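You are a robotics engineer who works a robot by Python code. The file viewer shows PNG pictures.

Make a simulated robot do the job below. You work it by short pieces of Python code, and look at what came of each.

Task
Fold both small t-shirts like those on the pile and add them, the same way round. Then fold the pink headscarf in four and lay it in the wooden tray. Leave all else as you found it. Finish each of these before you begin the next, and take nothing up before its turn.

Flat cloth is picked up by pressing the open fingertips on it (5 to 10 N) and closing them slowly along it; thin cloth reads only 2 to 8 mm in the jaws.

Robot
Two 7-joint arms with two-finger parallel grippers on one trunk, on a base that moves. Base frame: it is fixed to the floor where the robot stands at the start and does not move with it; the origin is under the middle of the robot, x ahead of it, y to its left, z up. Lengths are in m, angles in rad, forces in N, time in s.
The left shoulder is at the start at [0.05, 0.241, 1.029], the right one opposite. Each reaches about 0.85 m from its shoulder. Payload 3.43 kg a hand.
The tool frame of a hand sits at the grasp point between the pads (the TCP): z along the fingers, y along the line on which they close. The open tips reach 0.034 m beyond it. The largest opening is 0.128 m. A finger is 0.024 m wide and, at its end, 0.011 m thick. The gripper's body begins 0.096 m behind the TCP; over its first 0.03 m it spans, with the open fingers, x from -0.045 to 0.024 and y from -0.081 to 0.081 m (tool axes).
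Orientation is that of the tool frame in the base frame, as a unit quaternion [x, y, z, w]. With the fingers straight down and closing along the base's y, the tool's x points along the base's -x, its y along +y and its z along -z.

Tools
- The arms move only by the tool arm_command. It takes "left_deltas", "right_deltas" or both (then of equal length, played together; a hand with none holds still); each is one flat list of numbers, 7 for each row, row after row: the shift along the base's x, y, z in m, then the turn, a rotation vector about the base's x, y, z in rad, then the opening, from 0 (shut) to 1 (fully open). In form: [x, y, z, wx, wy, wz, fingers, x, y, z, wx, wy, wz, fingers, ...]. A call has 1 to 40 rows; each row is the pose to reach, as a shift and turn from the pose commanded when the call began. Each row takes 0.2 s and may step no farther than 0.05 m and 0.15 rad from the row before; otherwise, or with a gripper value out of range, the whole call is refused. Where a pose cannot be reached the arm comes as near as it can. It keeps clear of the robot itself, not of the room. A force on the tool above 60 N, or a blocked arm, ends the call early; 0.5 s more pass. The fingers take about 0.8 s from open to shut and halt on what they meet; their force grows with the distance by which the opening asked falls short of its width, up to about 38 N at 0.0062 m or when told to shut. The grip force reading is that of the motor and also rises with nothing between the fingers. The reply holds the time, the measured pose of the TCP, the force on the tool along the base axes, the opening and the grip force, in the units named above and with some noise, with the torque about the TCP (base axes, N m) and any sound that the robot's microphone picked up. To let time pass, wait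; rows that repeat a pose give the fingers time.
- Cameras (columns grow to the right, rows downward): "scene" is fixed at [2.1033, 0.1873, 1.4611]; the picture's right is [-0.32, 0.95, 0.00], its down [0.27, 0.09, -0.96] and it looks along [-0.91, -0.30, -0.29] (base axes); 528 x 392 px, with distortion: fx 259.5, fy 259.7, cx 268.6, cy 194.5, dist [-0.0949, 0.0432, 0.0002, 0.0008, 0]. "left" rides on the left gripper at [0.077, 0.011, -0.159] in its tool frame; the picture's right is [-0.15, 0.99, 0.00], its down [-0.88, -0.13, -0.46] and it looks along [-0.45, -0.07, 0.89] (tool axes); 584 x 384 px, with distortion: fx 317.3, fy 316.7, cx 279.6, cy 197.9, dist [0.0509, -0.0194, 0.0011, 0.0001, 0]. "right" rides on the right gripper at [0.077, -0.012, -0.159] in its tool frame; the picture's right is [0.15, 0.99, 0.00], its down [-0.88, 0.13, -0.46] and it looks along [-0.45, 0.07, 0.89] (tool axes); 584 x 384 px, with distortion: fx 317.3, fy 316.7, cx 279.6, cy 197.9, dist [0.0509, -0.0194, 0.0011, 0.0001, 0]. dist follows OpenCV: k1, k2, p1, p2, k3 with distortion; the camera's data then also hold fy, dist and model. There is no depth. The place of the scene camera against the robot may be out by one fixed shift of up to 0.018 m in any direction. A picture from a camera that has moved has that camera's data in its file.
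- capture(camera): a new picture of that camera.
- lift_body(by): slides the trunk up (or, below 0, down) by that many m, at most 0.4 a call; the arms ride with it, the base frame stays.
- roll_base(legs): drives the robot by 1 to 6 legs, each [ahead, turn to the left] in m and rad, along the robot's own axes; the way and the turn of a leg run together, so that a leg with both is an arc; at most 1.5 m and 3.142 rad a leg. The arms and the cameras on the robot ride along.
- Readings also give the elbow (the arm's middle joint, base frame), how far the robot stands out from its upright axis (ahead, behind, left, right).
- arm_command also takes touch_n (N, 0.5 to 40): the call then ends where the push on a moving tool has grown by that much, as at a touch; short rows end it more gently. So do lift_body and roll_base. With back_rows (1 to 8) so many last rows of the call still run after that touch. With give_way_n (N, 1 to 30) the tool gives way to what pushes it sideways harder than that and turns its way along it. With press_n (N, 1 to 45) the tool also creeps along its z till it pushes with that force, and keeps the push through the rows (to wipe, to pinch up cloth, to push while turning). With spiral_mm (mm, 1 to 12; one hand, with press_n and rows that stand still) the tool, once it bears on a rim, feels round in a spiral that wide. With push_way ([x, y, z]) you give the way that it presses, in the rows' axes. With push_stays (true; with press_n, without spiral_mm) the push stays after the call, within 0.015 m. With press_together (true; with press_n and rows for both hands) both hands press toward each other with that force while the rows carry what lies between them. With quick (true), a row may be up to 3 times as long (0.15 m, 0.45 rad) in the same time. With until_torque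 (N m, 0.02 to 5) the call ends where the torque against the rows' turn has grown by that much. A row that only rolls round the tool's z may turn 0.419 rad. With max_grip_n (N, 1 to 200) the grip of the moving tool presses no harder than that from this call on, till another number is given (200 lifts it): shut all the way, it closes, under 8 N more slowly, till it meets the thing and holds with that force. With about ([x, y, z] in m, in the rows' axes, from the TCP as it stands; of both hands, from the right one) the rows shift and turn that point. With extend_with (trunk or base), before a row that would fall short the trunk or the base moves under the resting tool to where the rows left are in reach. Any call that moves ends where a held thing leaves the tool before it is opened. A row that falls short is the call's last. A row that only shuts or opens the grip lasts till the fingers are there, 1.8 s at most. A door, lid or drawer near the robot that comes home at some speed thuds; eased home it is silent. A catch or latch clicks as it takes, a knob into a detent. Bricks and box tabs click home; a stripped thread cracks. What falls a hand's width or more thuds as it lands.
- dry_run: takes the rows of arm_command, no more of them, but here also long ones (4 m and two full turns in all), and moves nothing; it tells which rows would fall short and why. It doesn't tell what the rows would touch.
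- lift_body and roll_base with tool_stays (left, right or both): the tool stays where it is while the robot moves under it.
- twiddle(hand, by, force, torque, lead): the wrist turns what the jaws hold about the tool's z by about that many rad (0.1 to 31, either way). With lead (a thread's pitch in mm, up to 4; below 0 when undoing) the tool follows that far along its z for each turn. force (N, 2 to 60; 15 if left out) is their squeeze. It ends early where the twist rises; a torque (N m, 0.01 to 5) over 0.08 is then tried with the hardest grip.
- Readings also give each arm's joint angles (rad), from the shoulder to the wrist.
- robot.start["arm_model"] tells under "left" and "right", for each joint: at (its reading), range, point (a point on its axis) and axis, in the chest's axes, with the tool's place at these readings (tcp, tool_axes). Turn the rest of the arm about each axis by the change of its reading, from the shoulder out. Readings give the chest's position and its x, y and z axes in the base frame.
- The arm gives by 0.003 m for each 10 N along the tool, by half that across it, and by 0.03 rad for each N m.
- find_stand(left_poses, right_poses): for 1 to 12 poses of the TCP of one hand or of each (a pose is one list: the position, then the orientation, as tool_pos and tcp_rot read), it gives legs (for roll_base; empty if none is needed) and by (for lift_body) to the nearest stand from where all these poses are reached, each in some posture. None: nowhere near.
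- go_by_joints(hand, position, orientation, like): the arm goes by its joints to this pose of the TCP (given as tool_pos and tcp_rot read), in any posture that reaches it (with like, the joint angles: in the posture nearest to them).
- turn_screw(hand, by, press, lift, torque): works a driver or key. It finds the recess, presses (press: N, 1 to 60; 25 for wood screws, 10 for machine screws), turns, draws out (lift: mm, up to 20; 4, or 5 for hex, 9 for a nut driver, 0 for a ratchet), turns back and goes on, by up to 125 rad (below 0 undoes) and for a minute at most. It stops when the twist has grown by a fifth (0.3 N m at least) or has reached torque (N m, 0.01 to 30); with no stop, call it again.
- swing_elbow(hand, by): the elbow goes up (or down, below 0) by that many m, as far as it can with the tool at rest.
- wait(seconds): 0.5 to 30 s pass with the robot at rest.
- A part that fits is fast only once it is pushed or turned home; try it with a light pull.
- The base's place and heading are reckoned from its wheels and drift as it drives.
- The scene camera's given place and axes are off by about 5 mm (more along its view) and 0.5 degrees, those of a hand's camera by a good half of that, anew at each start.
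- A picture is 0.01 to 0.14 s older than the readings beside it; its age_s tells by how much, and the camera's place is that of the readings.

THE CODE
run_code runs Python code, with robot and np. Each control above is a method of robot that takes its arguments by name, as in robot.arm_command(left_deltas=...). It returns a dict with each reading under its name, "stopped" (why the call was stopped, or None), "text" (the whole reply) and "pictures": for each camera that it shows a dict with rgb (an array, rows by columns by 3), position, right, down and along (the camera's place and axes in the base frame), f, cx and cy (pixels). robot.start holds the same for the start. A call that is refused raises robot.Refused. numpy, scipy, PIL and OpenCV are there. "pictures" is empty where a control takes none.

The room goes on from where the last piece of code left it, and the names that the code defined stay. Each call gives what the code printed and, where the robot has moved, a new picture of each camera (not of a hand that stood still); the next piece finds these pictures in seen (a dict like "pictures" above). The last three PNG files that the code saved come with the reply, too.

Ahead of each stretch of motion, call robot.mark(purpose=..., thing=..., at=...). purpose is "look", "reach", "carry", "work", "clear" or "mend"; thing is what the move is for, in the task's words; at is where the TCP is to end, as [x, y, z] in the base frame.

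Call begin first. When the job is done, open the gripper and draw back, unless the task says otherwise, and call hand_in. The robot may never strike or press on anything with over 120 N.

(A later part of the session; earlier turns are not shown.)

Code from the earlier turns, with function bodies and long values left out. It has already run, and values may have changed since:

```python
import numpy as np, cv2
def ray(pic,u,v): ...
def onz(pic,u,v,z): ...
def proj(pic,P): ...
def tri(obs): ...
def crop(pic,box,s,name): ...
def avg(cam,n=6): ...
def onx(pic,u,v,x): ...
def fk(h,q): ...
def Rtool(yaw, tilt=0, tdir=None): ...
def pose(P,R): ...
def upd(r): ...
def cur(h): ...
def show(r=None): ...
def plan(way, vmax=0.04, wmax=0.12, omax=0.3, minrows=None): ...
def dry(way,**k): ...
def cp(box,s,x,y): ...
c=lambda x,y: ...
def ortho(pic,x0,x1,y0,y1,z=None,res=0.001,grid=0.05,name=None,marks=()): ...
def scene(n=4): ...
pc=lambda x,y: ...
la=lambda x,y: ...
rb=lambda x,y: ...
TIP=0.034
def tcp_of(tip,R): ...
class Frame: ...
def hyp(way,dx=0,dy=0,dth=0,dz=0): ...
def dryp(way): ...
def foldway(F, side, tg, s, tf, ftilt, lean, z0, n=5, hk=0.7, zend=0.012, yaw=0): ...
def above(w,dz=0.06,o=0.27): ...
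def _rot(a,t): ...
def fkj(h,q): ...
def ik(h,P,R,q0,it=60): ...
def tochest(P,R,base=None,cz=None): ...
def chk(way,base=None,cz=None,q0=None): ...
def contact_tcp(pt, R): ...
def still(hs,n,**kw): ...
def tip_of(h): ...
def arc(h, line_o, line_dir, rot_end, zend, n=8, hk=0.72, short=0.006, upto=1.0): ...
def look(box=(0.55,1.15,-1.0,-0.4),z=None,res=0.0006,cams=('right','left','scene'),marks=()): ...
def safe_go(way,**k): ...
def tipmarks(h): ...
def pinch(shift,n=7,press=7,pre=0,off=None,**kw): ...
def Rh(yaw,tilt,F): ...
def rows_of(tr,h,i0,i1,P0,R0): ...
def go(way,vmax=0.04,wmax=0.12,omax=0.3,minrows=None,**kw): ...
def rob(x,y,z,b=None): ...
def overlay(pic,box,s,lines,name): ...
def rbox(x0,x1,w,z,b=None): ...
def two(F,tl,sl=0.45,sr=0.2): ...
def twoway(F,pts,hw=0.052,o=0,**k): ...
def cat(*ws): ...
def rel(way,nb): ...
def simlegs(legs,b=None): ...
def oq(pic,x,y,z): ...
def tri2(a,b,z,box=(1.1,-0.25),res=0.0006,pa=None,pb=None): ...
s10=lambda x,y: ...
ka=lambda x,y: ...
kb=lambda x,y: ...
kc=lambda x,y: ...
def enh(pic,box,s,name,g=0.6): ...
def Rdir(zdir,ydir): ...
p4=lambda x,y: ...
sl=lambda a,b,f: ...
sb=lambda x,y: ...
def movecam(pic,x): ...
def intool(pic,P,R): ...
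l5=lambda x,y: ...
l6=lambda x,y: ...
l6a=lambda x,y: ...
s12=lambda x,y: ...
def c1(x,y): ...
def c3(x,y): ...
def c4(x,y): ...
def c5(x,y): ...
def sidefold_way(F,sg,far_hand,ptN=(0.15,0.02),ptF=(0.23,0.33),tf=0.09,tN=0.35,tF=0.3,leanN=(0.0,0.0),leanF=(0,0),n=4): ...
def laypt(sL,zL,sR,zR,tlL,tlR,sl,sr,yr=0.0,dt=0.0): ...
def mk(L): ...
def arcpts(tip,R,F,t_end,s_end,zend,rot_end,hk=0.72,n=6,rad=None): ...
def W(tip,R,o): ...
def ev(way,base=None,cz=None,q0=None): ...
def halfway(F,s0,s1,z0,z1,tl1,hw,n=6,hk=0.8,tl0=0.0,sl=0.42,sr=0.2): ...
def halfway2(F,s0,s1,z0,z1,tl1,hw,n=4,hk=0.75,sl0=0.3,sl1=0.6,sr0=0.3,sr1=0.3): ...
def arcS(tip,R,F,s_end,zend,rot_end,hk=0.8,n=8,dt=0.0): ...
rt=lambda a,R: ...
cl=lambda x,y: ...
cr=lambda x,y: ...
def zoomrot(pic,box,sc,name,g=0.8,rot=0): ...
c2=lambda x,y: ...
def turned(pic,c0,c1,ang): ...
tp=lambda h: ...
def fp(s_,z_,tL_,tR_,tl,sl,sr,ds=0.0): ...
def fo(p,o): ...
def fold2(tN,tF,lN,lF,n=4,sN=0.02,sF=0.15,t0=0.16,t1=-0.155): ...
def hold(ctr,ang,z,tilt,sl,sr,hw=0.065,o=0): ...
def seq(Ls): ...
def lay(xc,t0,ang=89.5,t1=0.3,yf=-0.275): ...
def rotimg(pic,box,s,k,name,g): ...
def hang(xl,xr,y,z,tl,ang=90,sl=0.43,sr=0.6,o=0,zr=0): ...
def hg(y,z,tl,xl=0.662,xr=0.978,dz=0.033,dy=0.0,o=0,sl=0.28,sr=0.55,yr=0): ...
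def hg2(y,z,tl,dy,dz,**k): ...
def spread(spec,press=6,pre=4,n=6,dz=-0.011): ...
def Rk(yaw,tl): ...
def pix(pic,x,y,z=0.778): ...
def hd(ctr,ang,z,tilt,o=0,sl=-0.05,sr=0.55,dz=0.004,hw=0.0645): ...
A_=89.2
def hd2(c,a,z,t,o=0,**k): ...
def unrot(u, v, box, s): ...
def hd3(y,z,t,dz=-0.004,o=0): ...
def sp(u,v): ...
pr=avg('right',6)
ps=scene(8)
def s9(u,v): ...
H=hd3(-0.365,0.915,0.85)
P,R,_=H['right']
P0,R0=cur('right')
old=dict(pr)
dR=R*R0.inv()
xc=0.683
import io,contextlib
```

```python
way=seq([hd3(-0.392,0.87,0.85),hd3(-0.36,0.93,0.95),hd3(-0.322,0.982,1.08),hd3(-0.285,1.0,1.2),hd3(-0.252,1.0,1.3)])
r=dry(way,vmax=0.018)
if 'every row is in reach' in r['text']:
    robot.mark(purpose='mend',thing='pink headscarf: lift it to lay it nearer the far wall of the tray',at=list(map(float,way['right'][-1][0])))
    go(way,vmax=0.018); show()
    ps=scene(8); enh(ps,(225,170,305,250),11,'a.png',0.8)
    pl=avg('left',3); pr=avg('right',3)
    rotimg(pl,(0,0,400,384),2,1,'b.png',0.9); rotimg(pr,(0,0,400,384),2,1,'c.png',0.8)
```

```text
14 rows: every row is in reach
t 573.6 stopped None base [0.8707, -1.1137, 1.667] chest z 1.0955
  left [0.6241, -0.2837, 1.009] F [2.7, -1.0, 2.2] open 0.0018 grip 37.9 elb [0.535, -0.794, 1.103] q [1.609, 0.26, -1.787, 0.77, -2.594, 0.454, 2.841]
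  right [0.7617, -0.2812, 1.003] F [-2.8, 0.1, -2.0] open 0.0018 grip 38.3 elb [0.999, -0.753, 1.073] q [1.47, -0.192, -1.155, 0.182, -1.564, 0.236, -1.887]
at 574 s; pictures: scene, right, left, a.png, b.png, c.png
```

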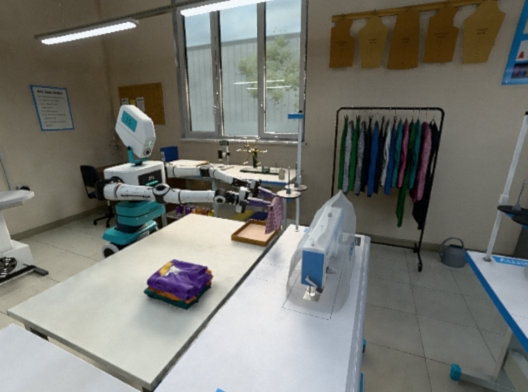

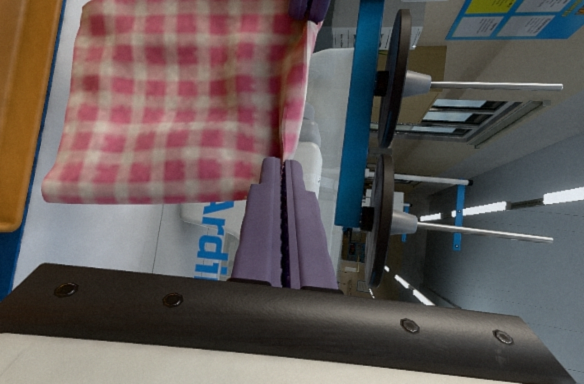

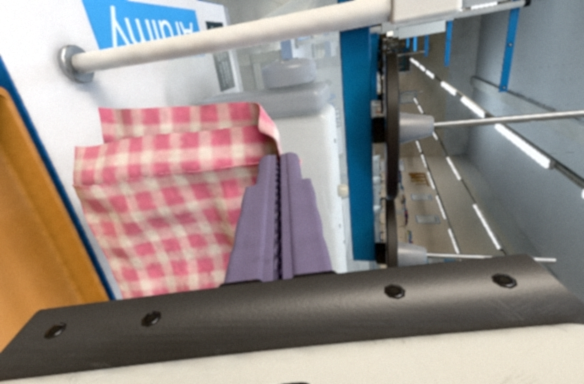

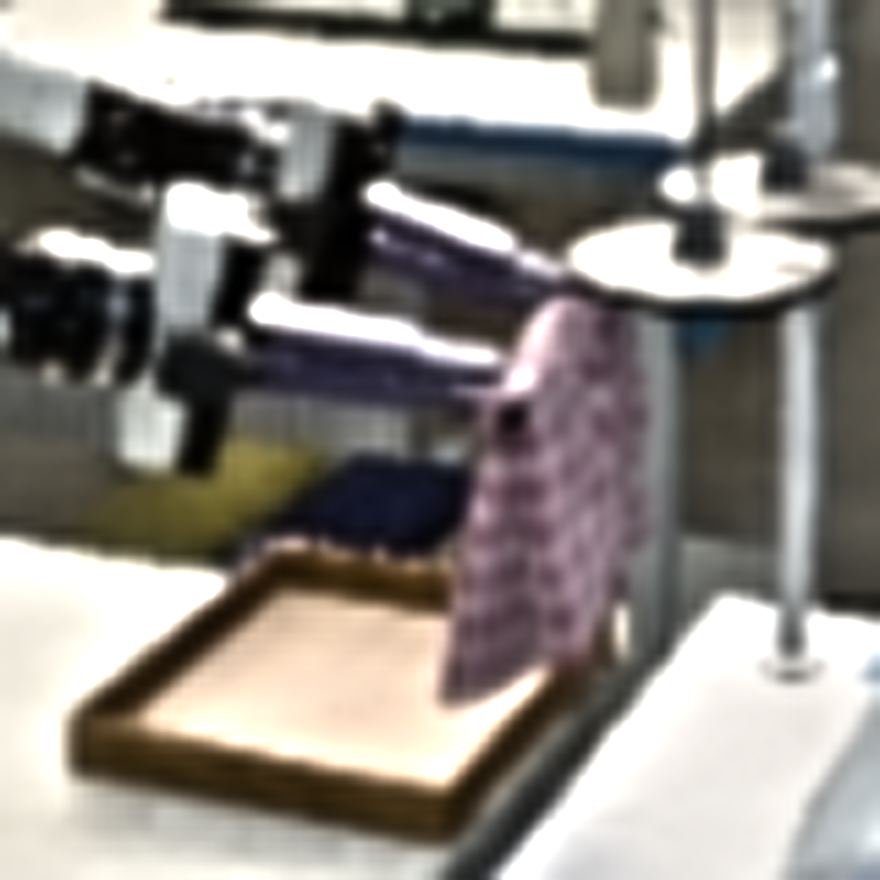

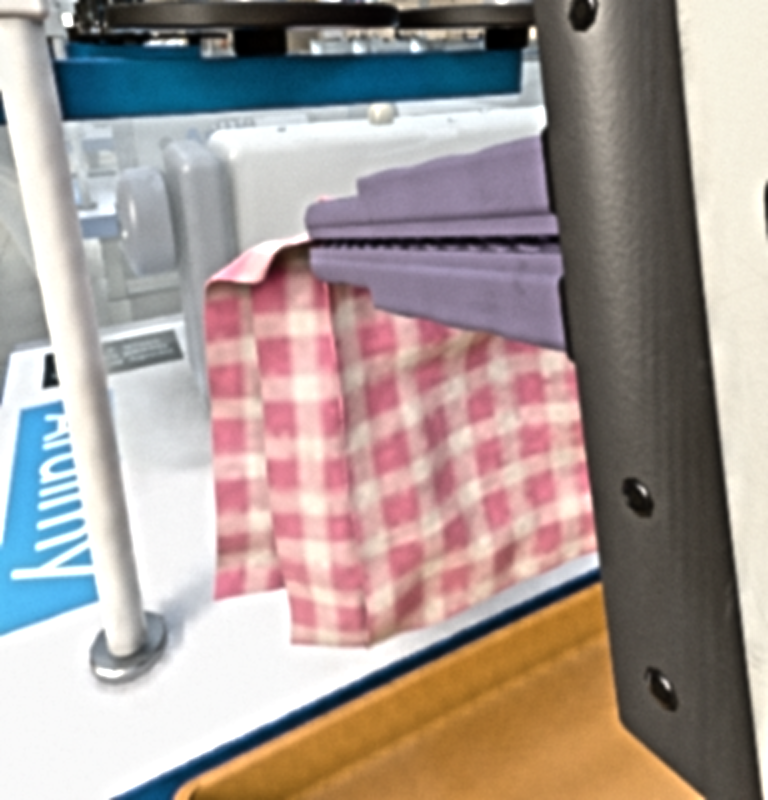

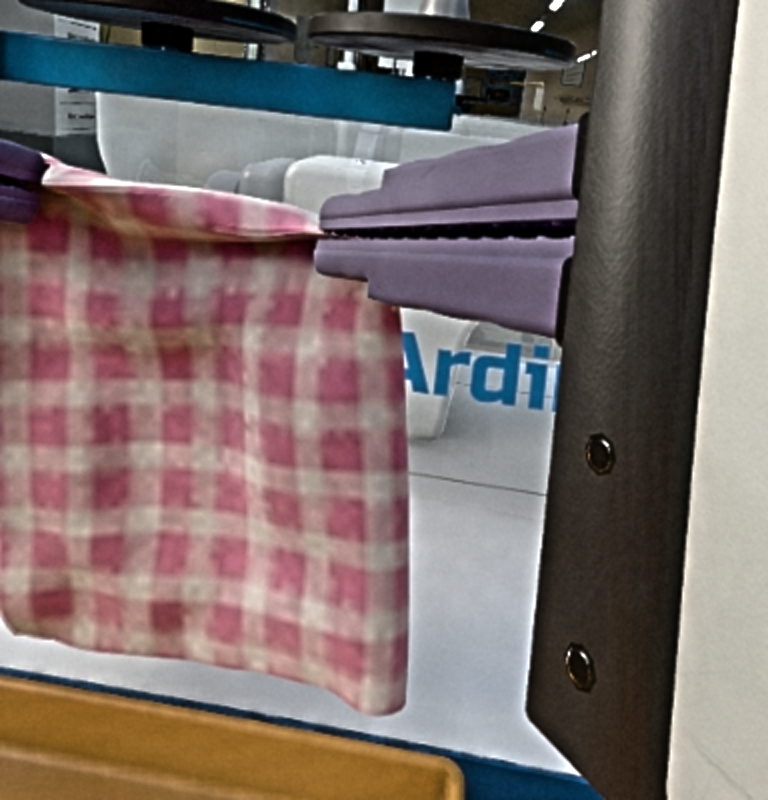

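```python
def s11(u,v): return (225+(u+0.5)/11-0.5-2.0,170+(v+0.5)/11-0.5-2.2)
print('xmax near corner',tri([(pr,43,198),(ps,*s11(452,708))]))
print('xmin near-outer corner',tri([(pl,76,185),(pr,82,8)]))
print('rim check',np.round(onz(ps,*s11(460,800),0.801),3), np.round(onz(pr,23,229,0.801),3))
def ony(pic,u,v,y):
    o,d=ray(pic,u,v); return o+d*(y-o[1])/d[1]
for y in (-0.26,-0.245,-0.23):
    print(y,np.round(ony(pl,76,185,y),3),np.round(ony(pl,77,147,y),3),np.round(ony(pl,101,108,y),3),np.round(ony(pr,66,100,y),3))
for zz in (0.82,0.83,0.84):
    print(zz,[np.round(onz(ps,*s11(*p),zz),3) for p in [(452,708),(535,665),(570,670)]])
```

```text
xmax near corner (array([ 0.7802, -0.2606,  0.8325]), [array([ 5.6, -1.9]), array([-0.5,  0.4])])
xmin near-outer corner (array([ 0.6301, -0.2483,  0.8208]), [array([-0.5,  0.1]), array([0.5, 0.3])])
rim check [ 0.812 -0.242  0.801] [ 0.808 -0.247  0.801]
-0.26 [ 0.625 -0.26   0.836] [ 0.596 -0.26   0.853] [ 0.571 -0.26   0.887] [ 0.709 -0.26   0.832]
-0.245 [ 0.631 -0.245  0.817] [ 0.599 -0.245  0.836] [ 0.573 -0.245  0.872] [ 0.704 -0.245  0.816]
-0.23 [ 0.638 -0.23   0.798] [ 0.603 -0.23   0.818] [ 0.574 -0.23   0.857] [ 0.698 -0.23   0.8  ]
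0.82 [array([ 0.749, -0.27 ,  0.82 ]), array([ 0.683, -0.247,  0.82 ]), array([ 0.683, -0.227,  0.82 ])]
0.83 [array([ 0.77 , -0.262,  0.83 ]), array([ 0.704, -0.239,  0.83 ]), array([ 0.704, -0.22 ,  0.83 ])]
0.84 [array([ 0.79 , -0.254,  0.84 ]), array([ 0.725, -0.232,  0.84 ]), array([ 0.725, -0.213,  0.84 ])]
at 574 s; pictures: none, as the robot has not moved
```

```python
way=seq([hd3(-0.251,0.975,1.3),hd3(-0.268,0.948,1.22),hd3(-0.295,0.92,1.12),hd3(-0.325,0.89,1.02)])
r=dry(way,vmax=0.011)
if 'every row is in reach' in r['text']:
    robot.mark(purpose='carry',thing='pink headscarf into the wooden tray',at=list(map(float,way['right'][-1][0])))
    go(way,vmax=0.011); show()
    ps=scene(8); enh(ps,(225,190,295,255),13,'a.png',0.8)
    pl=avg('left',3); pr=avg('right',3)
    rotimg(pl,(50,0,400,320),3,1,'b.png',0.9); rotimg(pr,(50,0,400,320),3,1,'c.png',0.8)
```

```text
12 rows: right hand would fall short: row 1, 2 (row 1: the arm is stretched; short by 0.003 m and 0.0 rad; another posture of the arm reaches the last pose; with extend_with the robot looks for a place from which the rows are in reach)
at 575 s; pictures: scene
```

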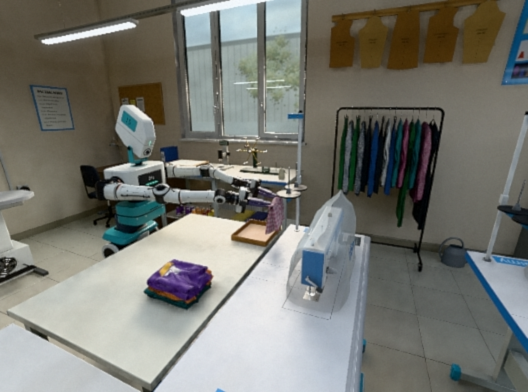

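```python
for y0 in (-0.255,-0.257,-0.259):
    way=seq([hd3(y0,0.975,1.3),hd3(-0.271,0.948,1.24),hd3(-0.296,0.92,1.13),hd3(-0.325,0.89,1.02)])
    r=dry(way,vmax=0.011)
    if 'every row is in reach' in r['text']:
        robot.mark(purpose='carry',thing='pink headscarf into the wooden tray',at=list(map(float,way['right'][-1][0])))
        go(way,vmax=0.011); show()
        ps=scene(8); enh(ps,(225,190,295,255),13,'a.png',0.8)
        pl=avg('left',3); pr=avg('right',3)
        rotimg(pl,(50,0,400,320),3,1,'b.png',0.9); rotimg(pr,(50,0,400,320),3,1,'c.png',0.8)
        break
```

```text
12 rows: every row is in reach
t 577.8 stopped None base [0.8706, -1.1137, 1.667] chest z 1.0938
  left [0.6235, -0.3531, 0.9078] F [1.5, -1.1, 1.3] open 0.0018 grip 37.9 elb [0.487, -0.814, 1.072] q [1.501, 0.428, -1.658, 1.1, -2.433, 0.714, 2.616]
  right [0.7606, -0.3505, 0.9018] F [-4.0, 2.3, -1.0] open 0.0018 grip 38.1 elb [1.088, -0.74, 1.034] q [1.37, 0.105, -1.468, 0.841, -2.253, 0.449, -0.73]
at 578 s; pictures: scene, right, left, a.png, b.png, c.png
```

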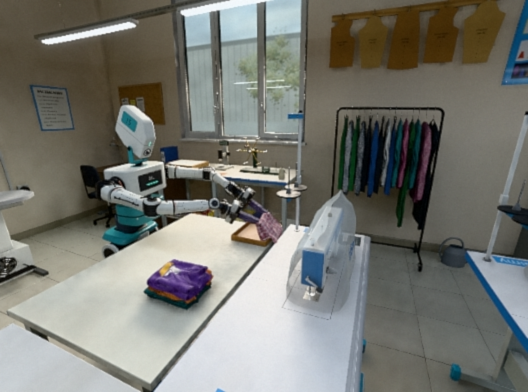

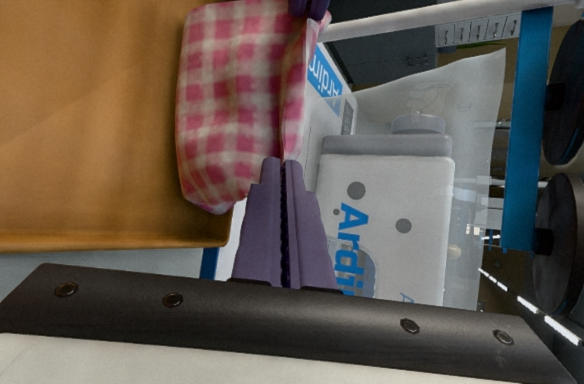

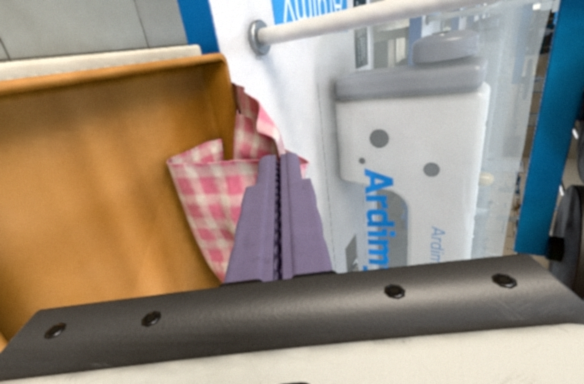

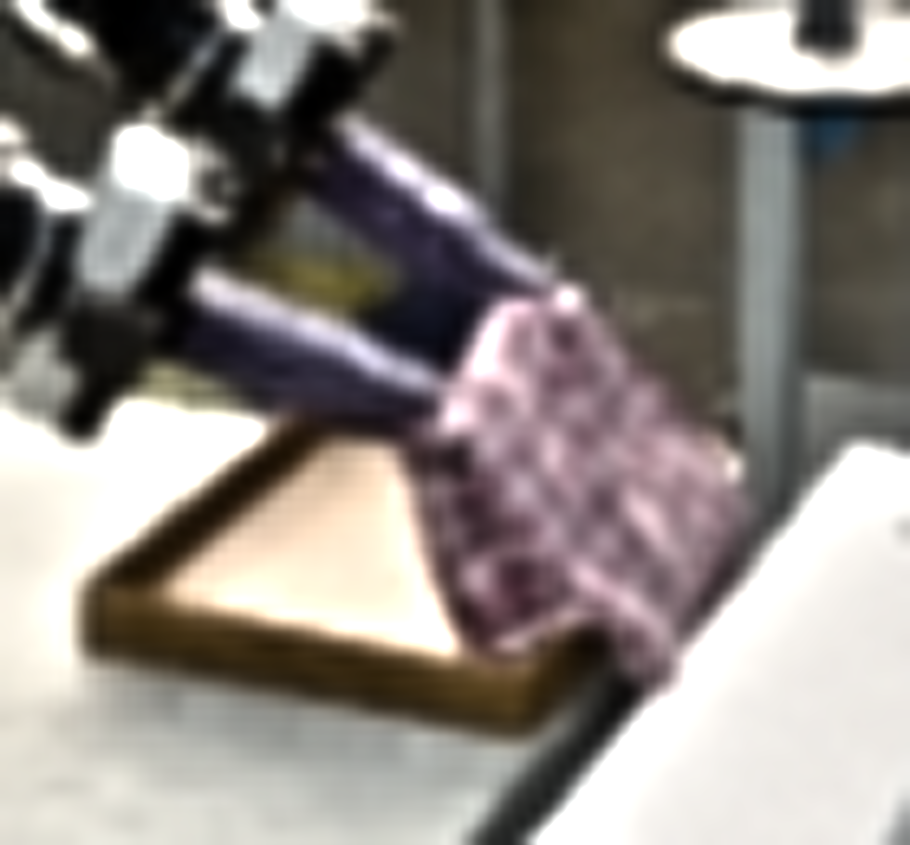

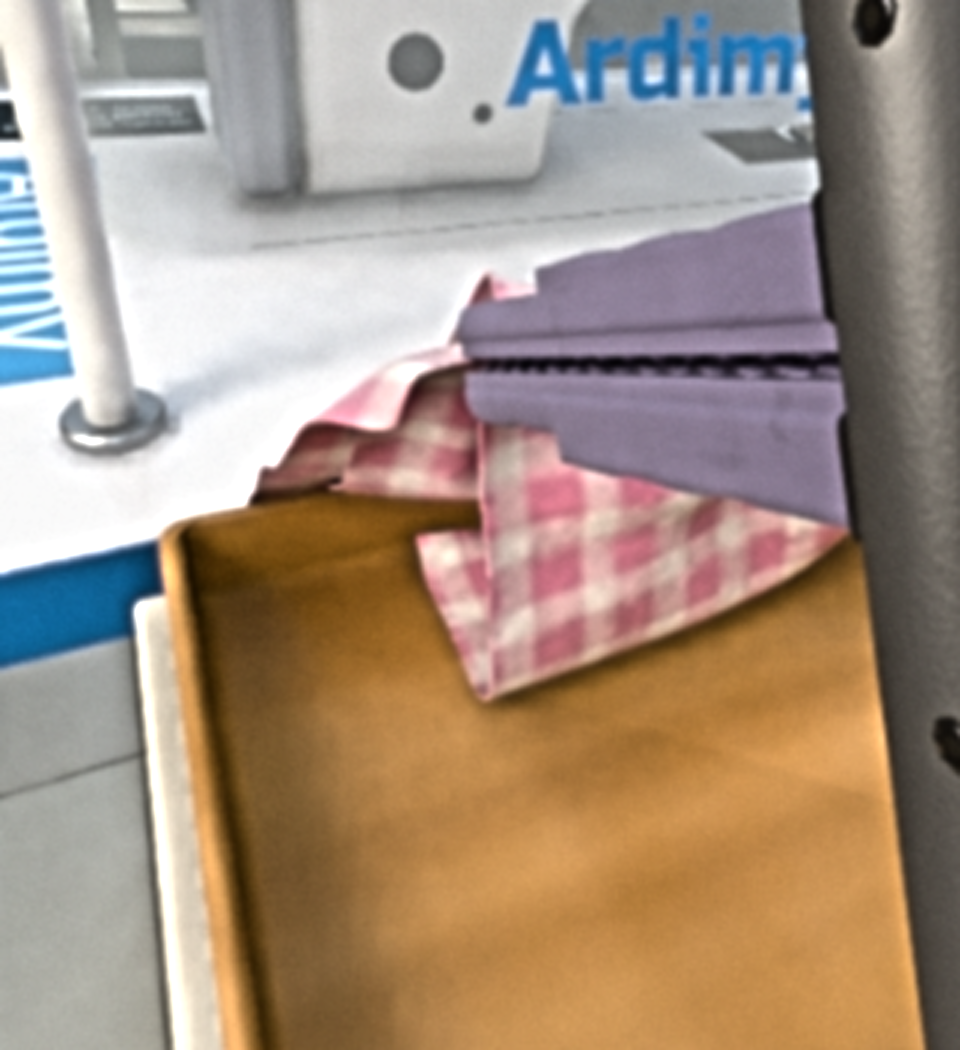

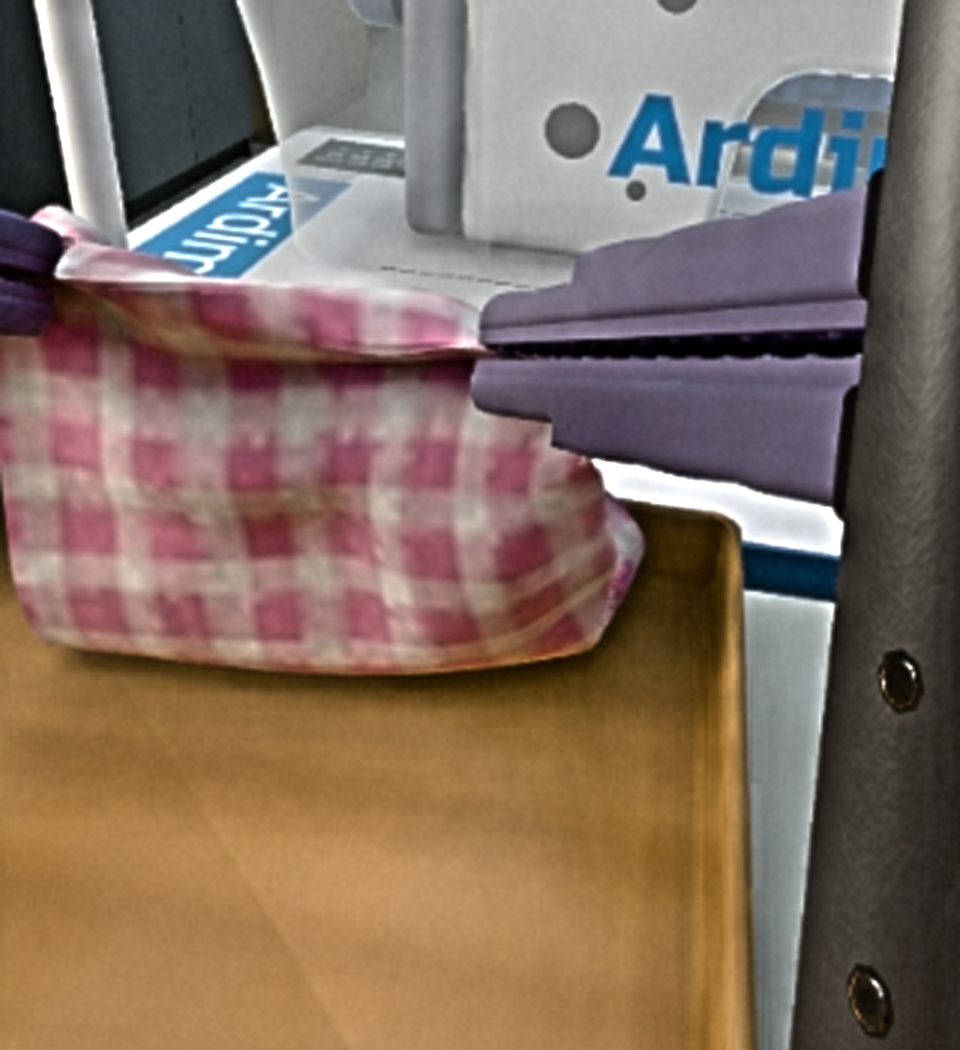

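```python
way=seq([hd3(-0.362,0.864,0.94),hd3(-0.398,0.841,0.87),hd3(-0.432,0.823,0.8)])
r=dry(way,vmax=0.011)
if 'every row is in reach' in r['text']:
    robot.mark(purpose='carry',thing='pink headscarf into the wooden tray',at=list(map(float,way['right'][-1][0])))
    go(way,vmax=0.011); show()
    ps=scene(8); enh(ps,(222,195,292,255),13,'a.png',0.8)
    pl=avg('left',3); pr=avg('right',3)
    rotimg(pl,(130,0,420,320),3,1,'b.png',0.9); rotimg(pr,(130,0,420,320),3,1,'c.png',0.8)
```

```text
12 rows: every row is in reach
t 580.8 stopped None base [0.8706, -1.1137, 1.667] chest z 1.0948
  left [0.6236, -0.4553, 0.8472] F [2.1, 0.0, 1.6] open 0.0018 grip 38.4 elb [0.436, -0.845, 1.07] q [1.485, 0.618, -1.709, 1.499, -2.363, 0.927, 2.691]
  right [0.7609, -0.4538, 0.8401] F [-3.4, -0.3, 0.1] open 0.0018 grip 37.9 elb [1.142, -0.749, 1.004] q [1.262, 0.278, -1.464, 1.3, -2.402, 0.695, -0.407]
at 581 s; pictures: scene, right, left, a.png, b.png, c.png
```

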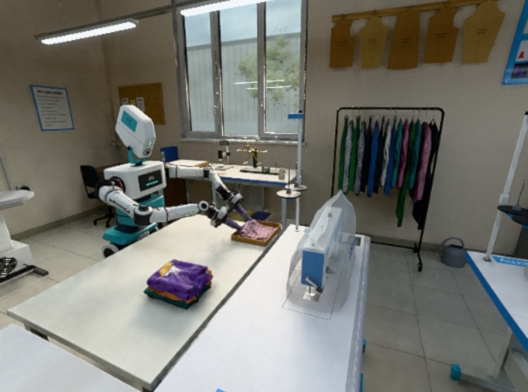

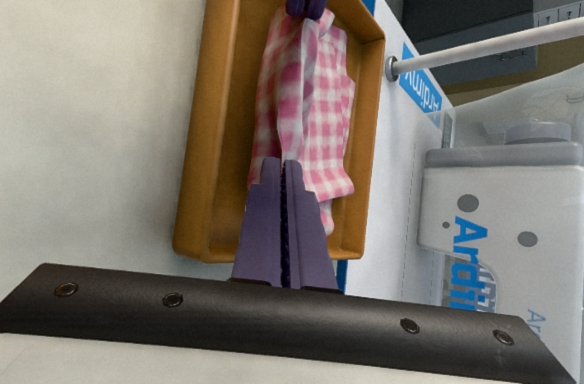

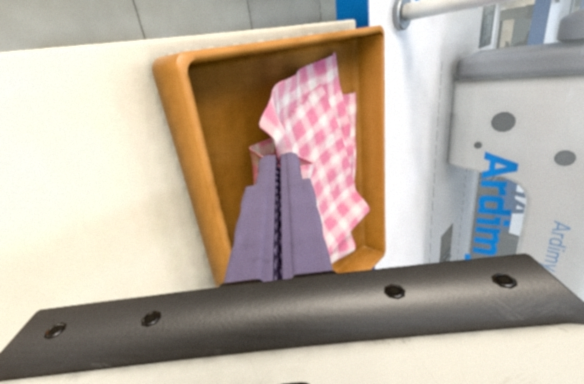

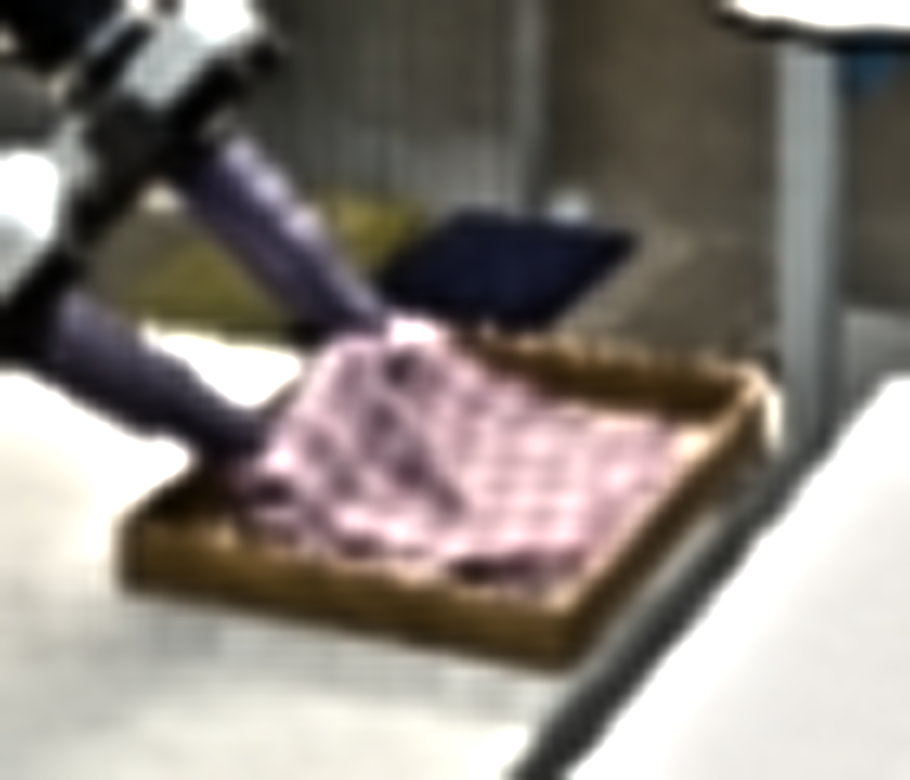

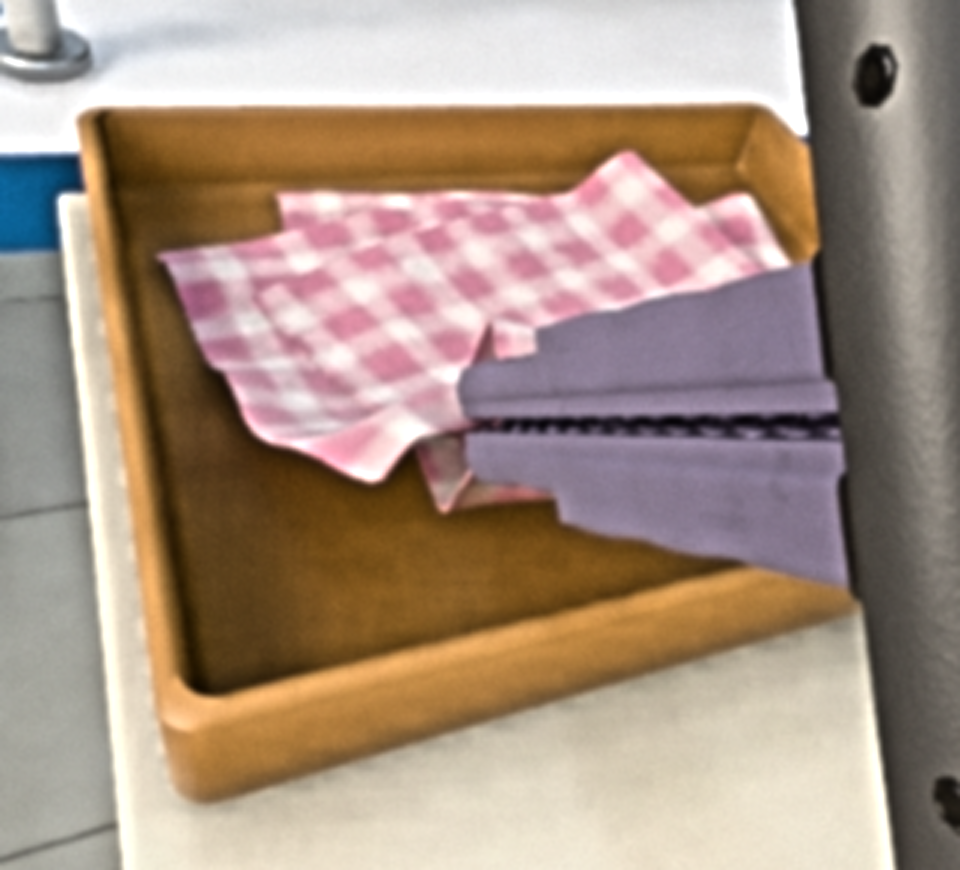

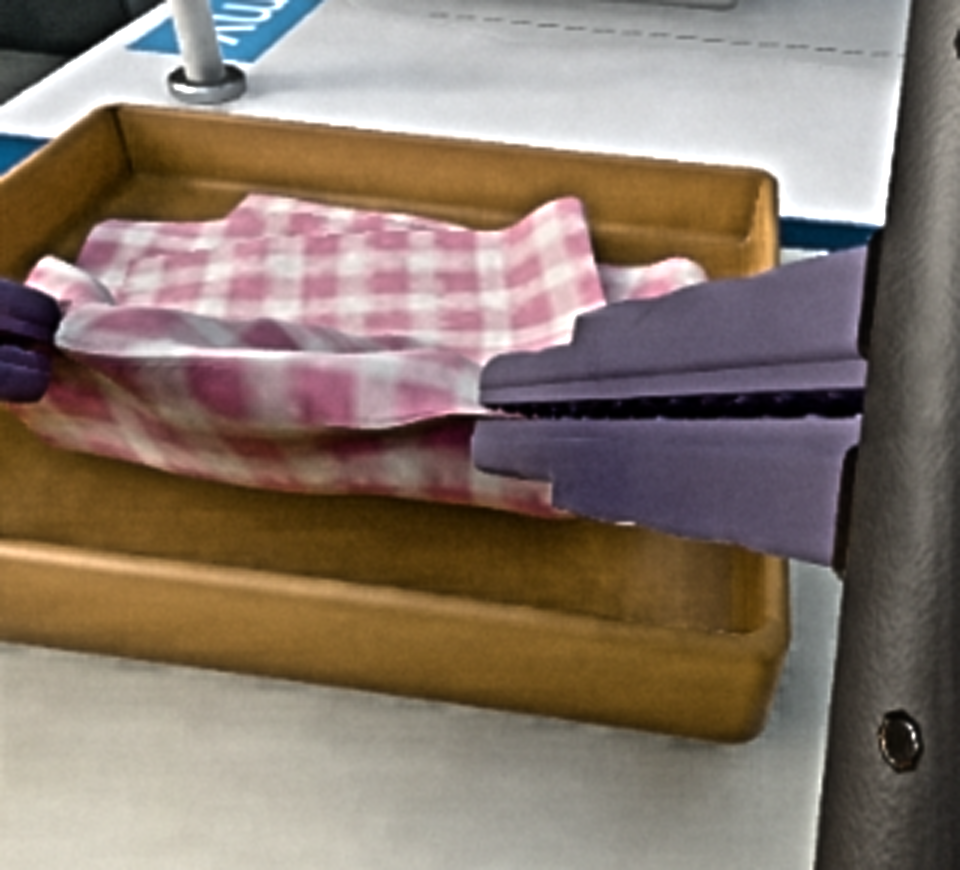

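```python
ortho(pl,0.5,0.85,-0.52,-0.2,z=0.78,res=0.0005,name='a.png')
ortho(pr,0.5,0.85,-0.52,-0.2,z=0.78,res=0.0005,name='b.png')
def r3(u,v): return (420-(v+0.5)/3-0.5,(u+0.5)/3-0.5)
for nm,a,b in [('top xmin hem',(279,193),(248,196)),('inner xmin',(160,257),(100,224)),('top xmax',(628,152),(575,199)),('bottom xmax',(750,196),(690,260)),('rim far xmin',(100,110),(115,106)),('rim far xmax',(757,107),(765,173))]:
    P,e=tri([(pl,*r3(*a)),(pr,*r3(*b))]); print(nm,np.round(P,3),e)
for p in [(205,693),(450,630),(740,565)]: print('near rim inner L',np.round(onz(pl,*r3(*p),0.801),3))
for p in [(10,540),(400,585),(745,633)]: print('near rim inner R',np.round(onz(pr,*r3(*p),0.801),3))
for p in [(200,800),(850,615)]: print('near base outer L',np.round(onz(pl,*r3(*p),0.772),3))
for p in [(10,642),(740,742)]: print('near base outer R',np.round(onz(pr,*r3(*p),0.772),3))
print(tip_of('left'),tip_of('right'))
```

```text
top xmin hem [ 0.606 -0.261  0.772] [array([-1.2,  0.1]), array([1.1, 0.2])]
inner xmin [ 0.563 -0.295  0.773] [array([-1.3,  0.1]), array([1.1, 0.2])]
top xmax [ 0.737 -0.271  0.79 ] [array([-0.6, -0. ]), array([0.6, 0.1])]
bottom xmax [ 0.781 -0.297  0.784] [array([-0.2, -0. ]), array([0.2, 0.1])]
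rim far xmin [ 0.554 -0.251  0.799] [array([-1.1,  0.1]), array([0.9, 0.1])]
rim far xmax [ 0.805 -0.254  0.798] [array([-0.4, -0. ]), array([0.4, 0.1])]
near rim inner L [ 0.554 -0.464  0.801]
near rim inner L [ 0.6   -0.464  0.801]
near rim inner L [ 0.67  -0.467  0.801]
near rim inner R [ 0.645 -0.467  0.801]
near rim inner R [ 0.728 -0.466  0.801]
near rim inner R [ 0.798 -0.467  0.801]
near base outer L [ 0.55  -0.47   0.772]
near base outer L [ 0.712 -0.473  0.772]
near base outer R [ 0.638 -0.472  0.772]
near base outer R [ 0.801 -0.473  0.772]
[ 0.6224 -0.4309  0.8235] [ 0.7435 -0.4328  0.8198]
at 581 s; pictures: a.png, b.png
```

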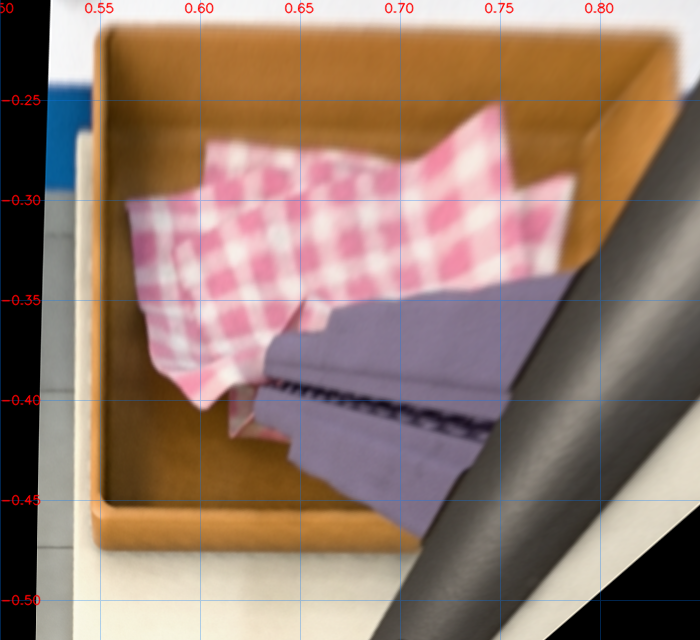

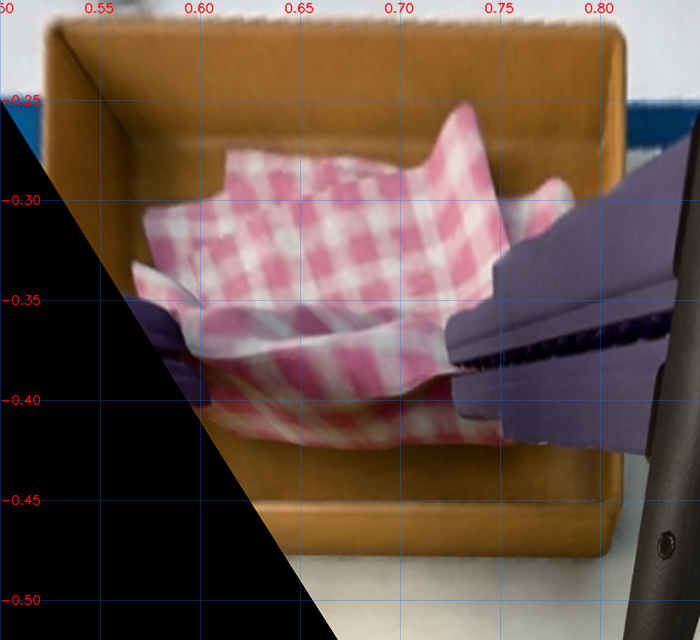

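```python
pl=avg('left',12); pr=avg('right',12)
ortho(pl,0.545,0.81,-0.44,-0.24,z=0.778,res=0.00025,name='a.png',grid=0.02)
ortho(pr,0.545,0.81,-0.44,-0.24,z=0.778,res=0.00025,name='b.png',grid=0.02)
rotimg(pl,(245,40,380,175),8,1,'c.png',1.3)
```

```text
at 581 s; pictures: a.png, b.png, c.png
```

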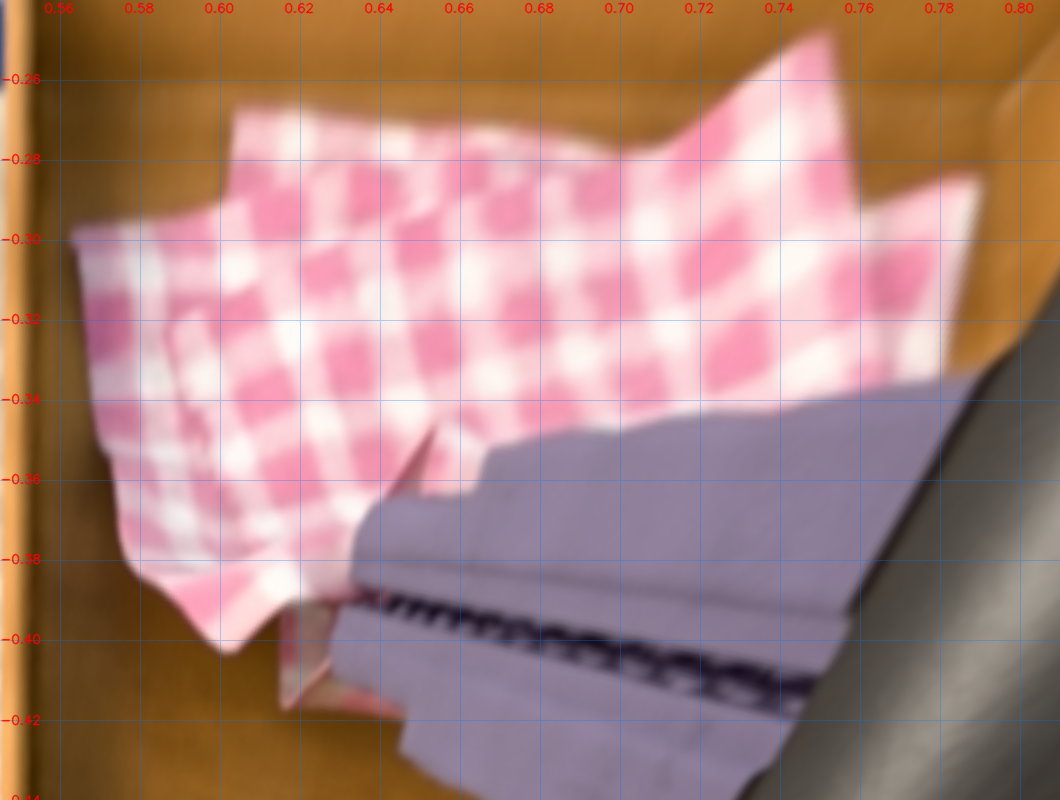

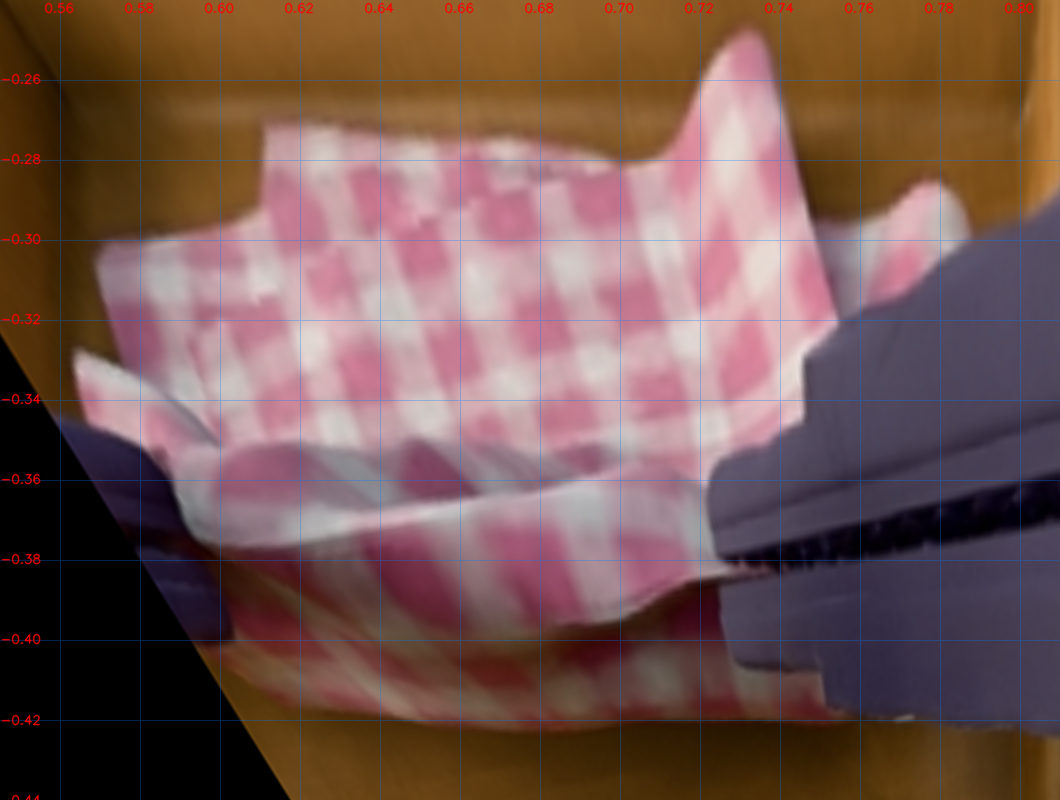

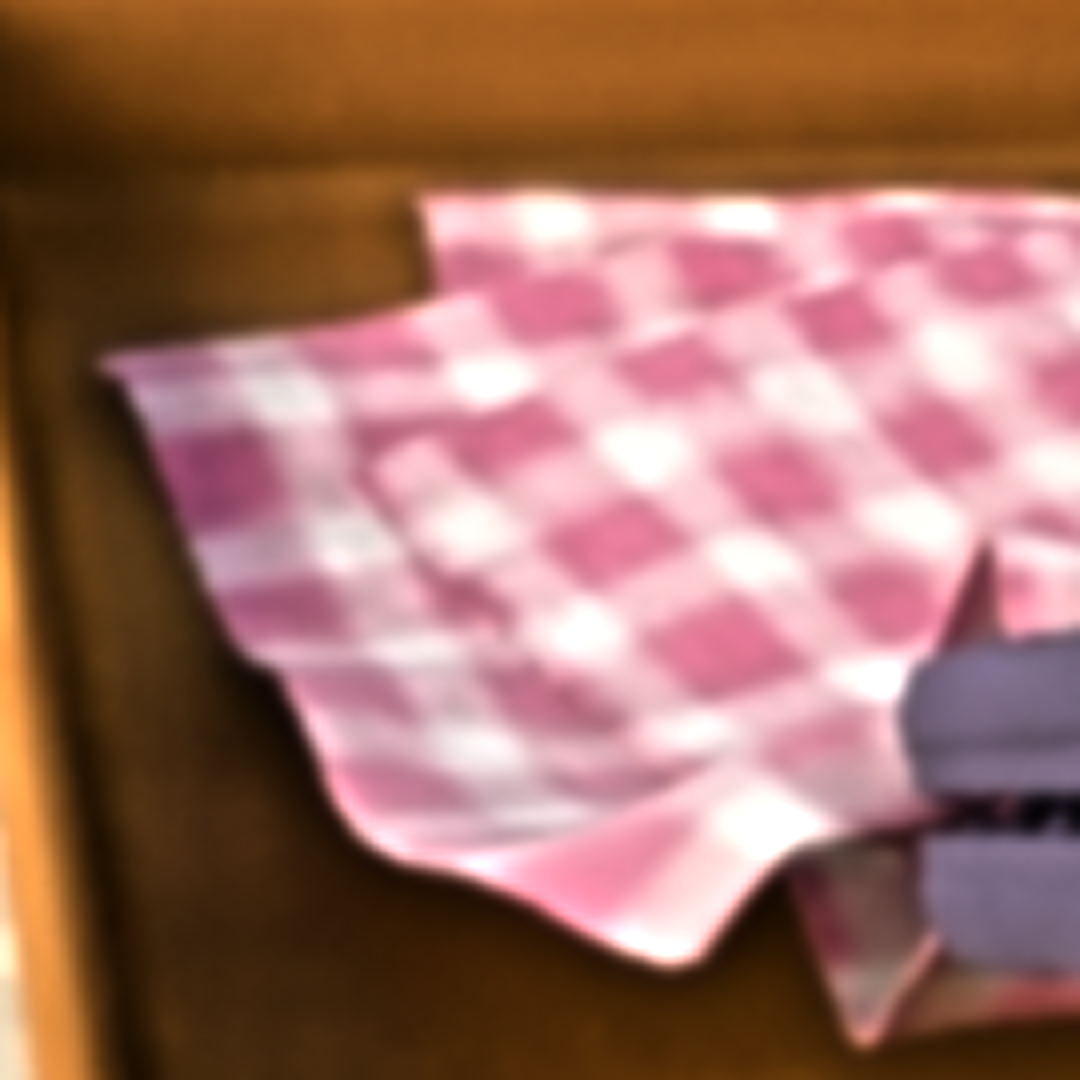

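```python
def hy(y,z,t,da,dz,o=0): return hd((xc-0.001,y),A_+da,z,t,o,hw=0.0605,dz=dz)
way=seq([hy(-0.44,0.813,0.78,-5,0.003),hy(-0.443,0.80,0.74,-8.5,0.012)])
for h in way:
    P,R,o=way[h][-1]; print(h,np.round(P+TIP*R.apply([0,0,1]),4),np.round(R.as_matrix(),2).T)
r=dry(way,vmax=0.007); print(r['text'][:300])
```

```text
left [ 0.6223 -0.4332  0.8   ] [[-0.99  0.13  0.04]
 [ 0.12  0.73  0.67]
 [ 0.06  0.67 -0.74]]
right [ 0.7417 -0.4528  0.812 ] [[-0.9  -0.21  0.39]
 [ 0.12  0.73  0.67]
 [-0.42  0.65 -0.63]]
4 rows: every row is in reach
every row is in reach
at 581 s; pictures: scene
```

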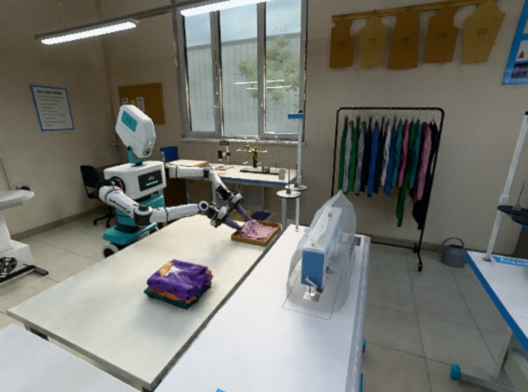

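```python
robot.mark(purpose='carry',thing='pink headscarf into the wooden tray',at=list(map(float,way['right'][-1][0])))
go(way,vmax=0.007); show()
pl=avg('left',4); pr=avg('right',4); ps=scene(8)
ortho(pl,0.53,0.82,-0.49,-0.23,z=0.778,res=0.0003,name='a.png',grid=0.02)
ortho(pr,0.53,0.82,-0.49,-0.23,z=0.778,res=0.0003,name='b.png',grid=0.02)
enh(ps,(222,195,292,255),13,'c.png',0.8)
```

```text
t 582.2 stopped None base [0.8706, -1.1137, 1.667] chest z 1.095
  left [0.6202, -0.4566, 0.8246] F [2.3, -1.4, 2.9] open 0.0018 grip 38.0 elb [0.431, -0.85, 1.066] q [1.473, 0.639, -1.726, 1.435, -2.204, 0.803, 2.435]
  right [0.756, -0.4754, 0.8325] F [-3.3, -1.5, -1.4] open 0.0018 grip 38.2 elb [1.13, -0.753, 0.991] q [1.215, 0.237, -1.429, 1.377, -2.571, 0.883, -0.164]
at 582 s; pictures: scene, right, left, a.png, b.png, c.png
```

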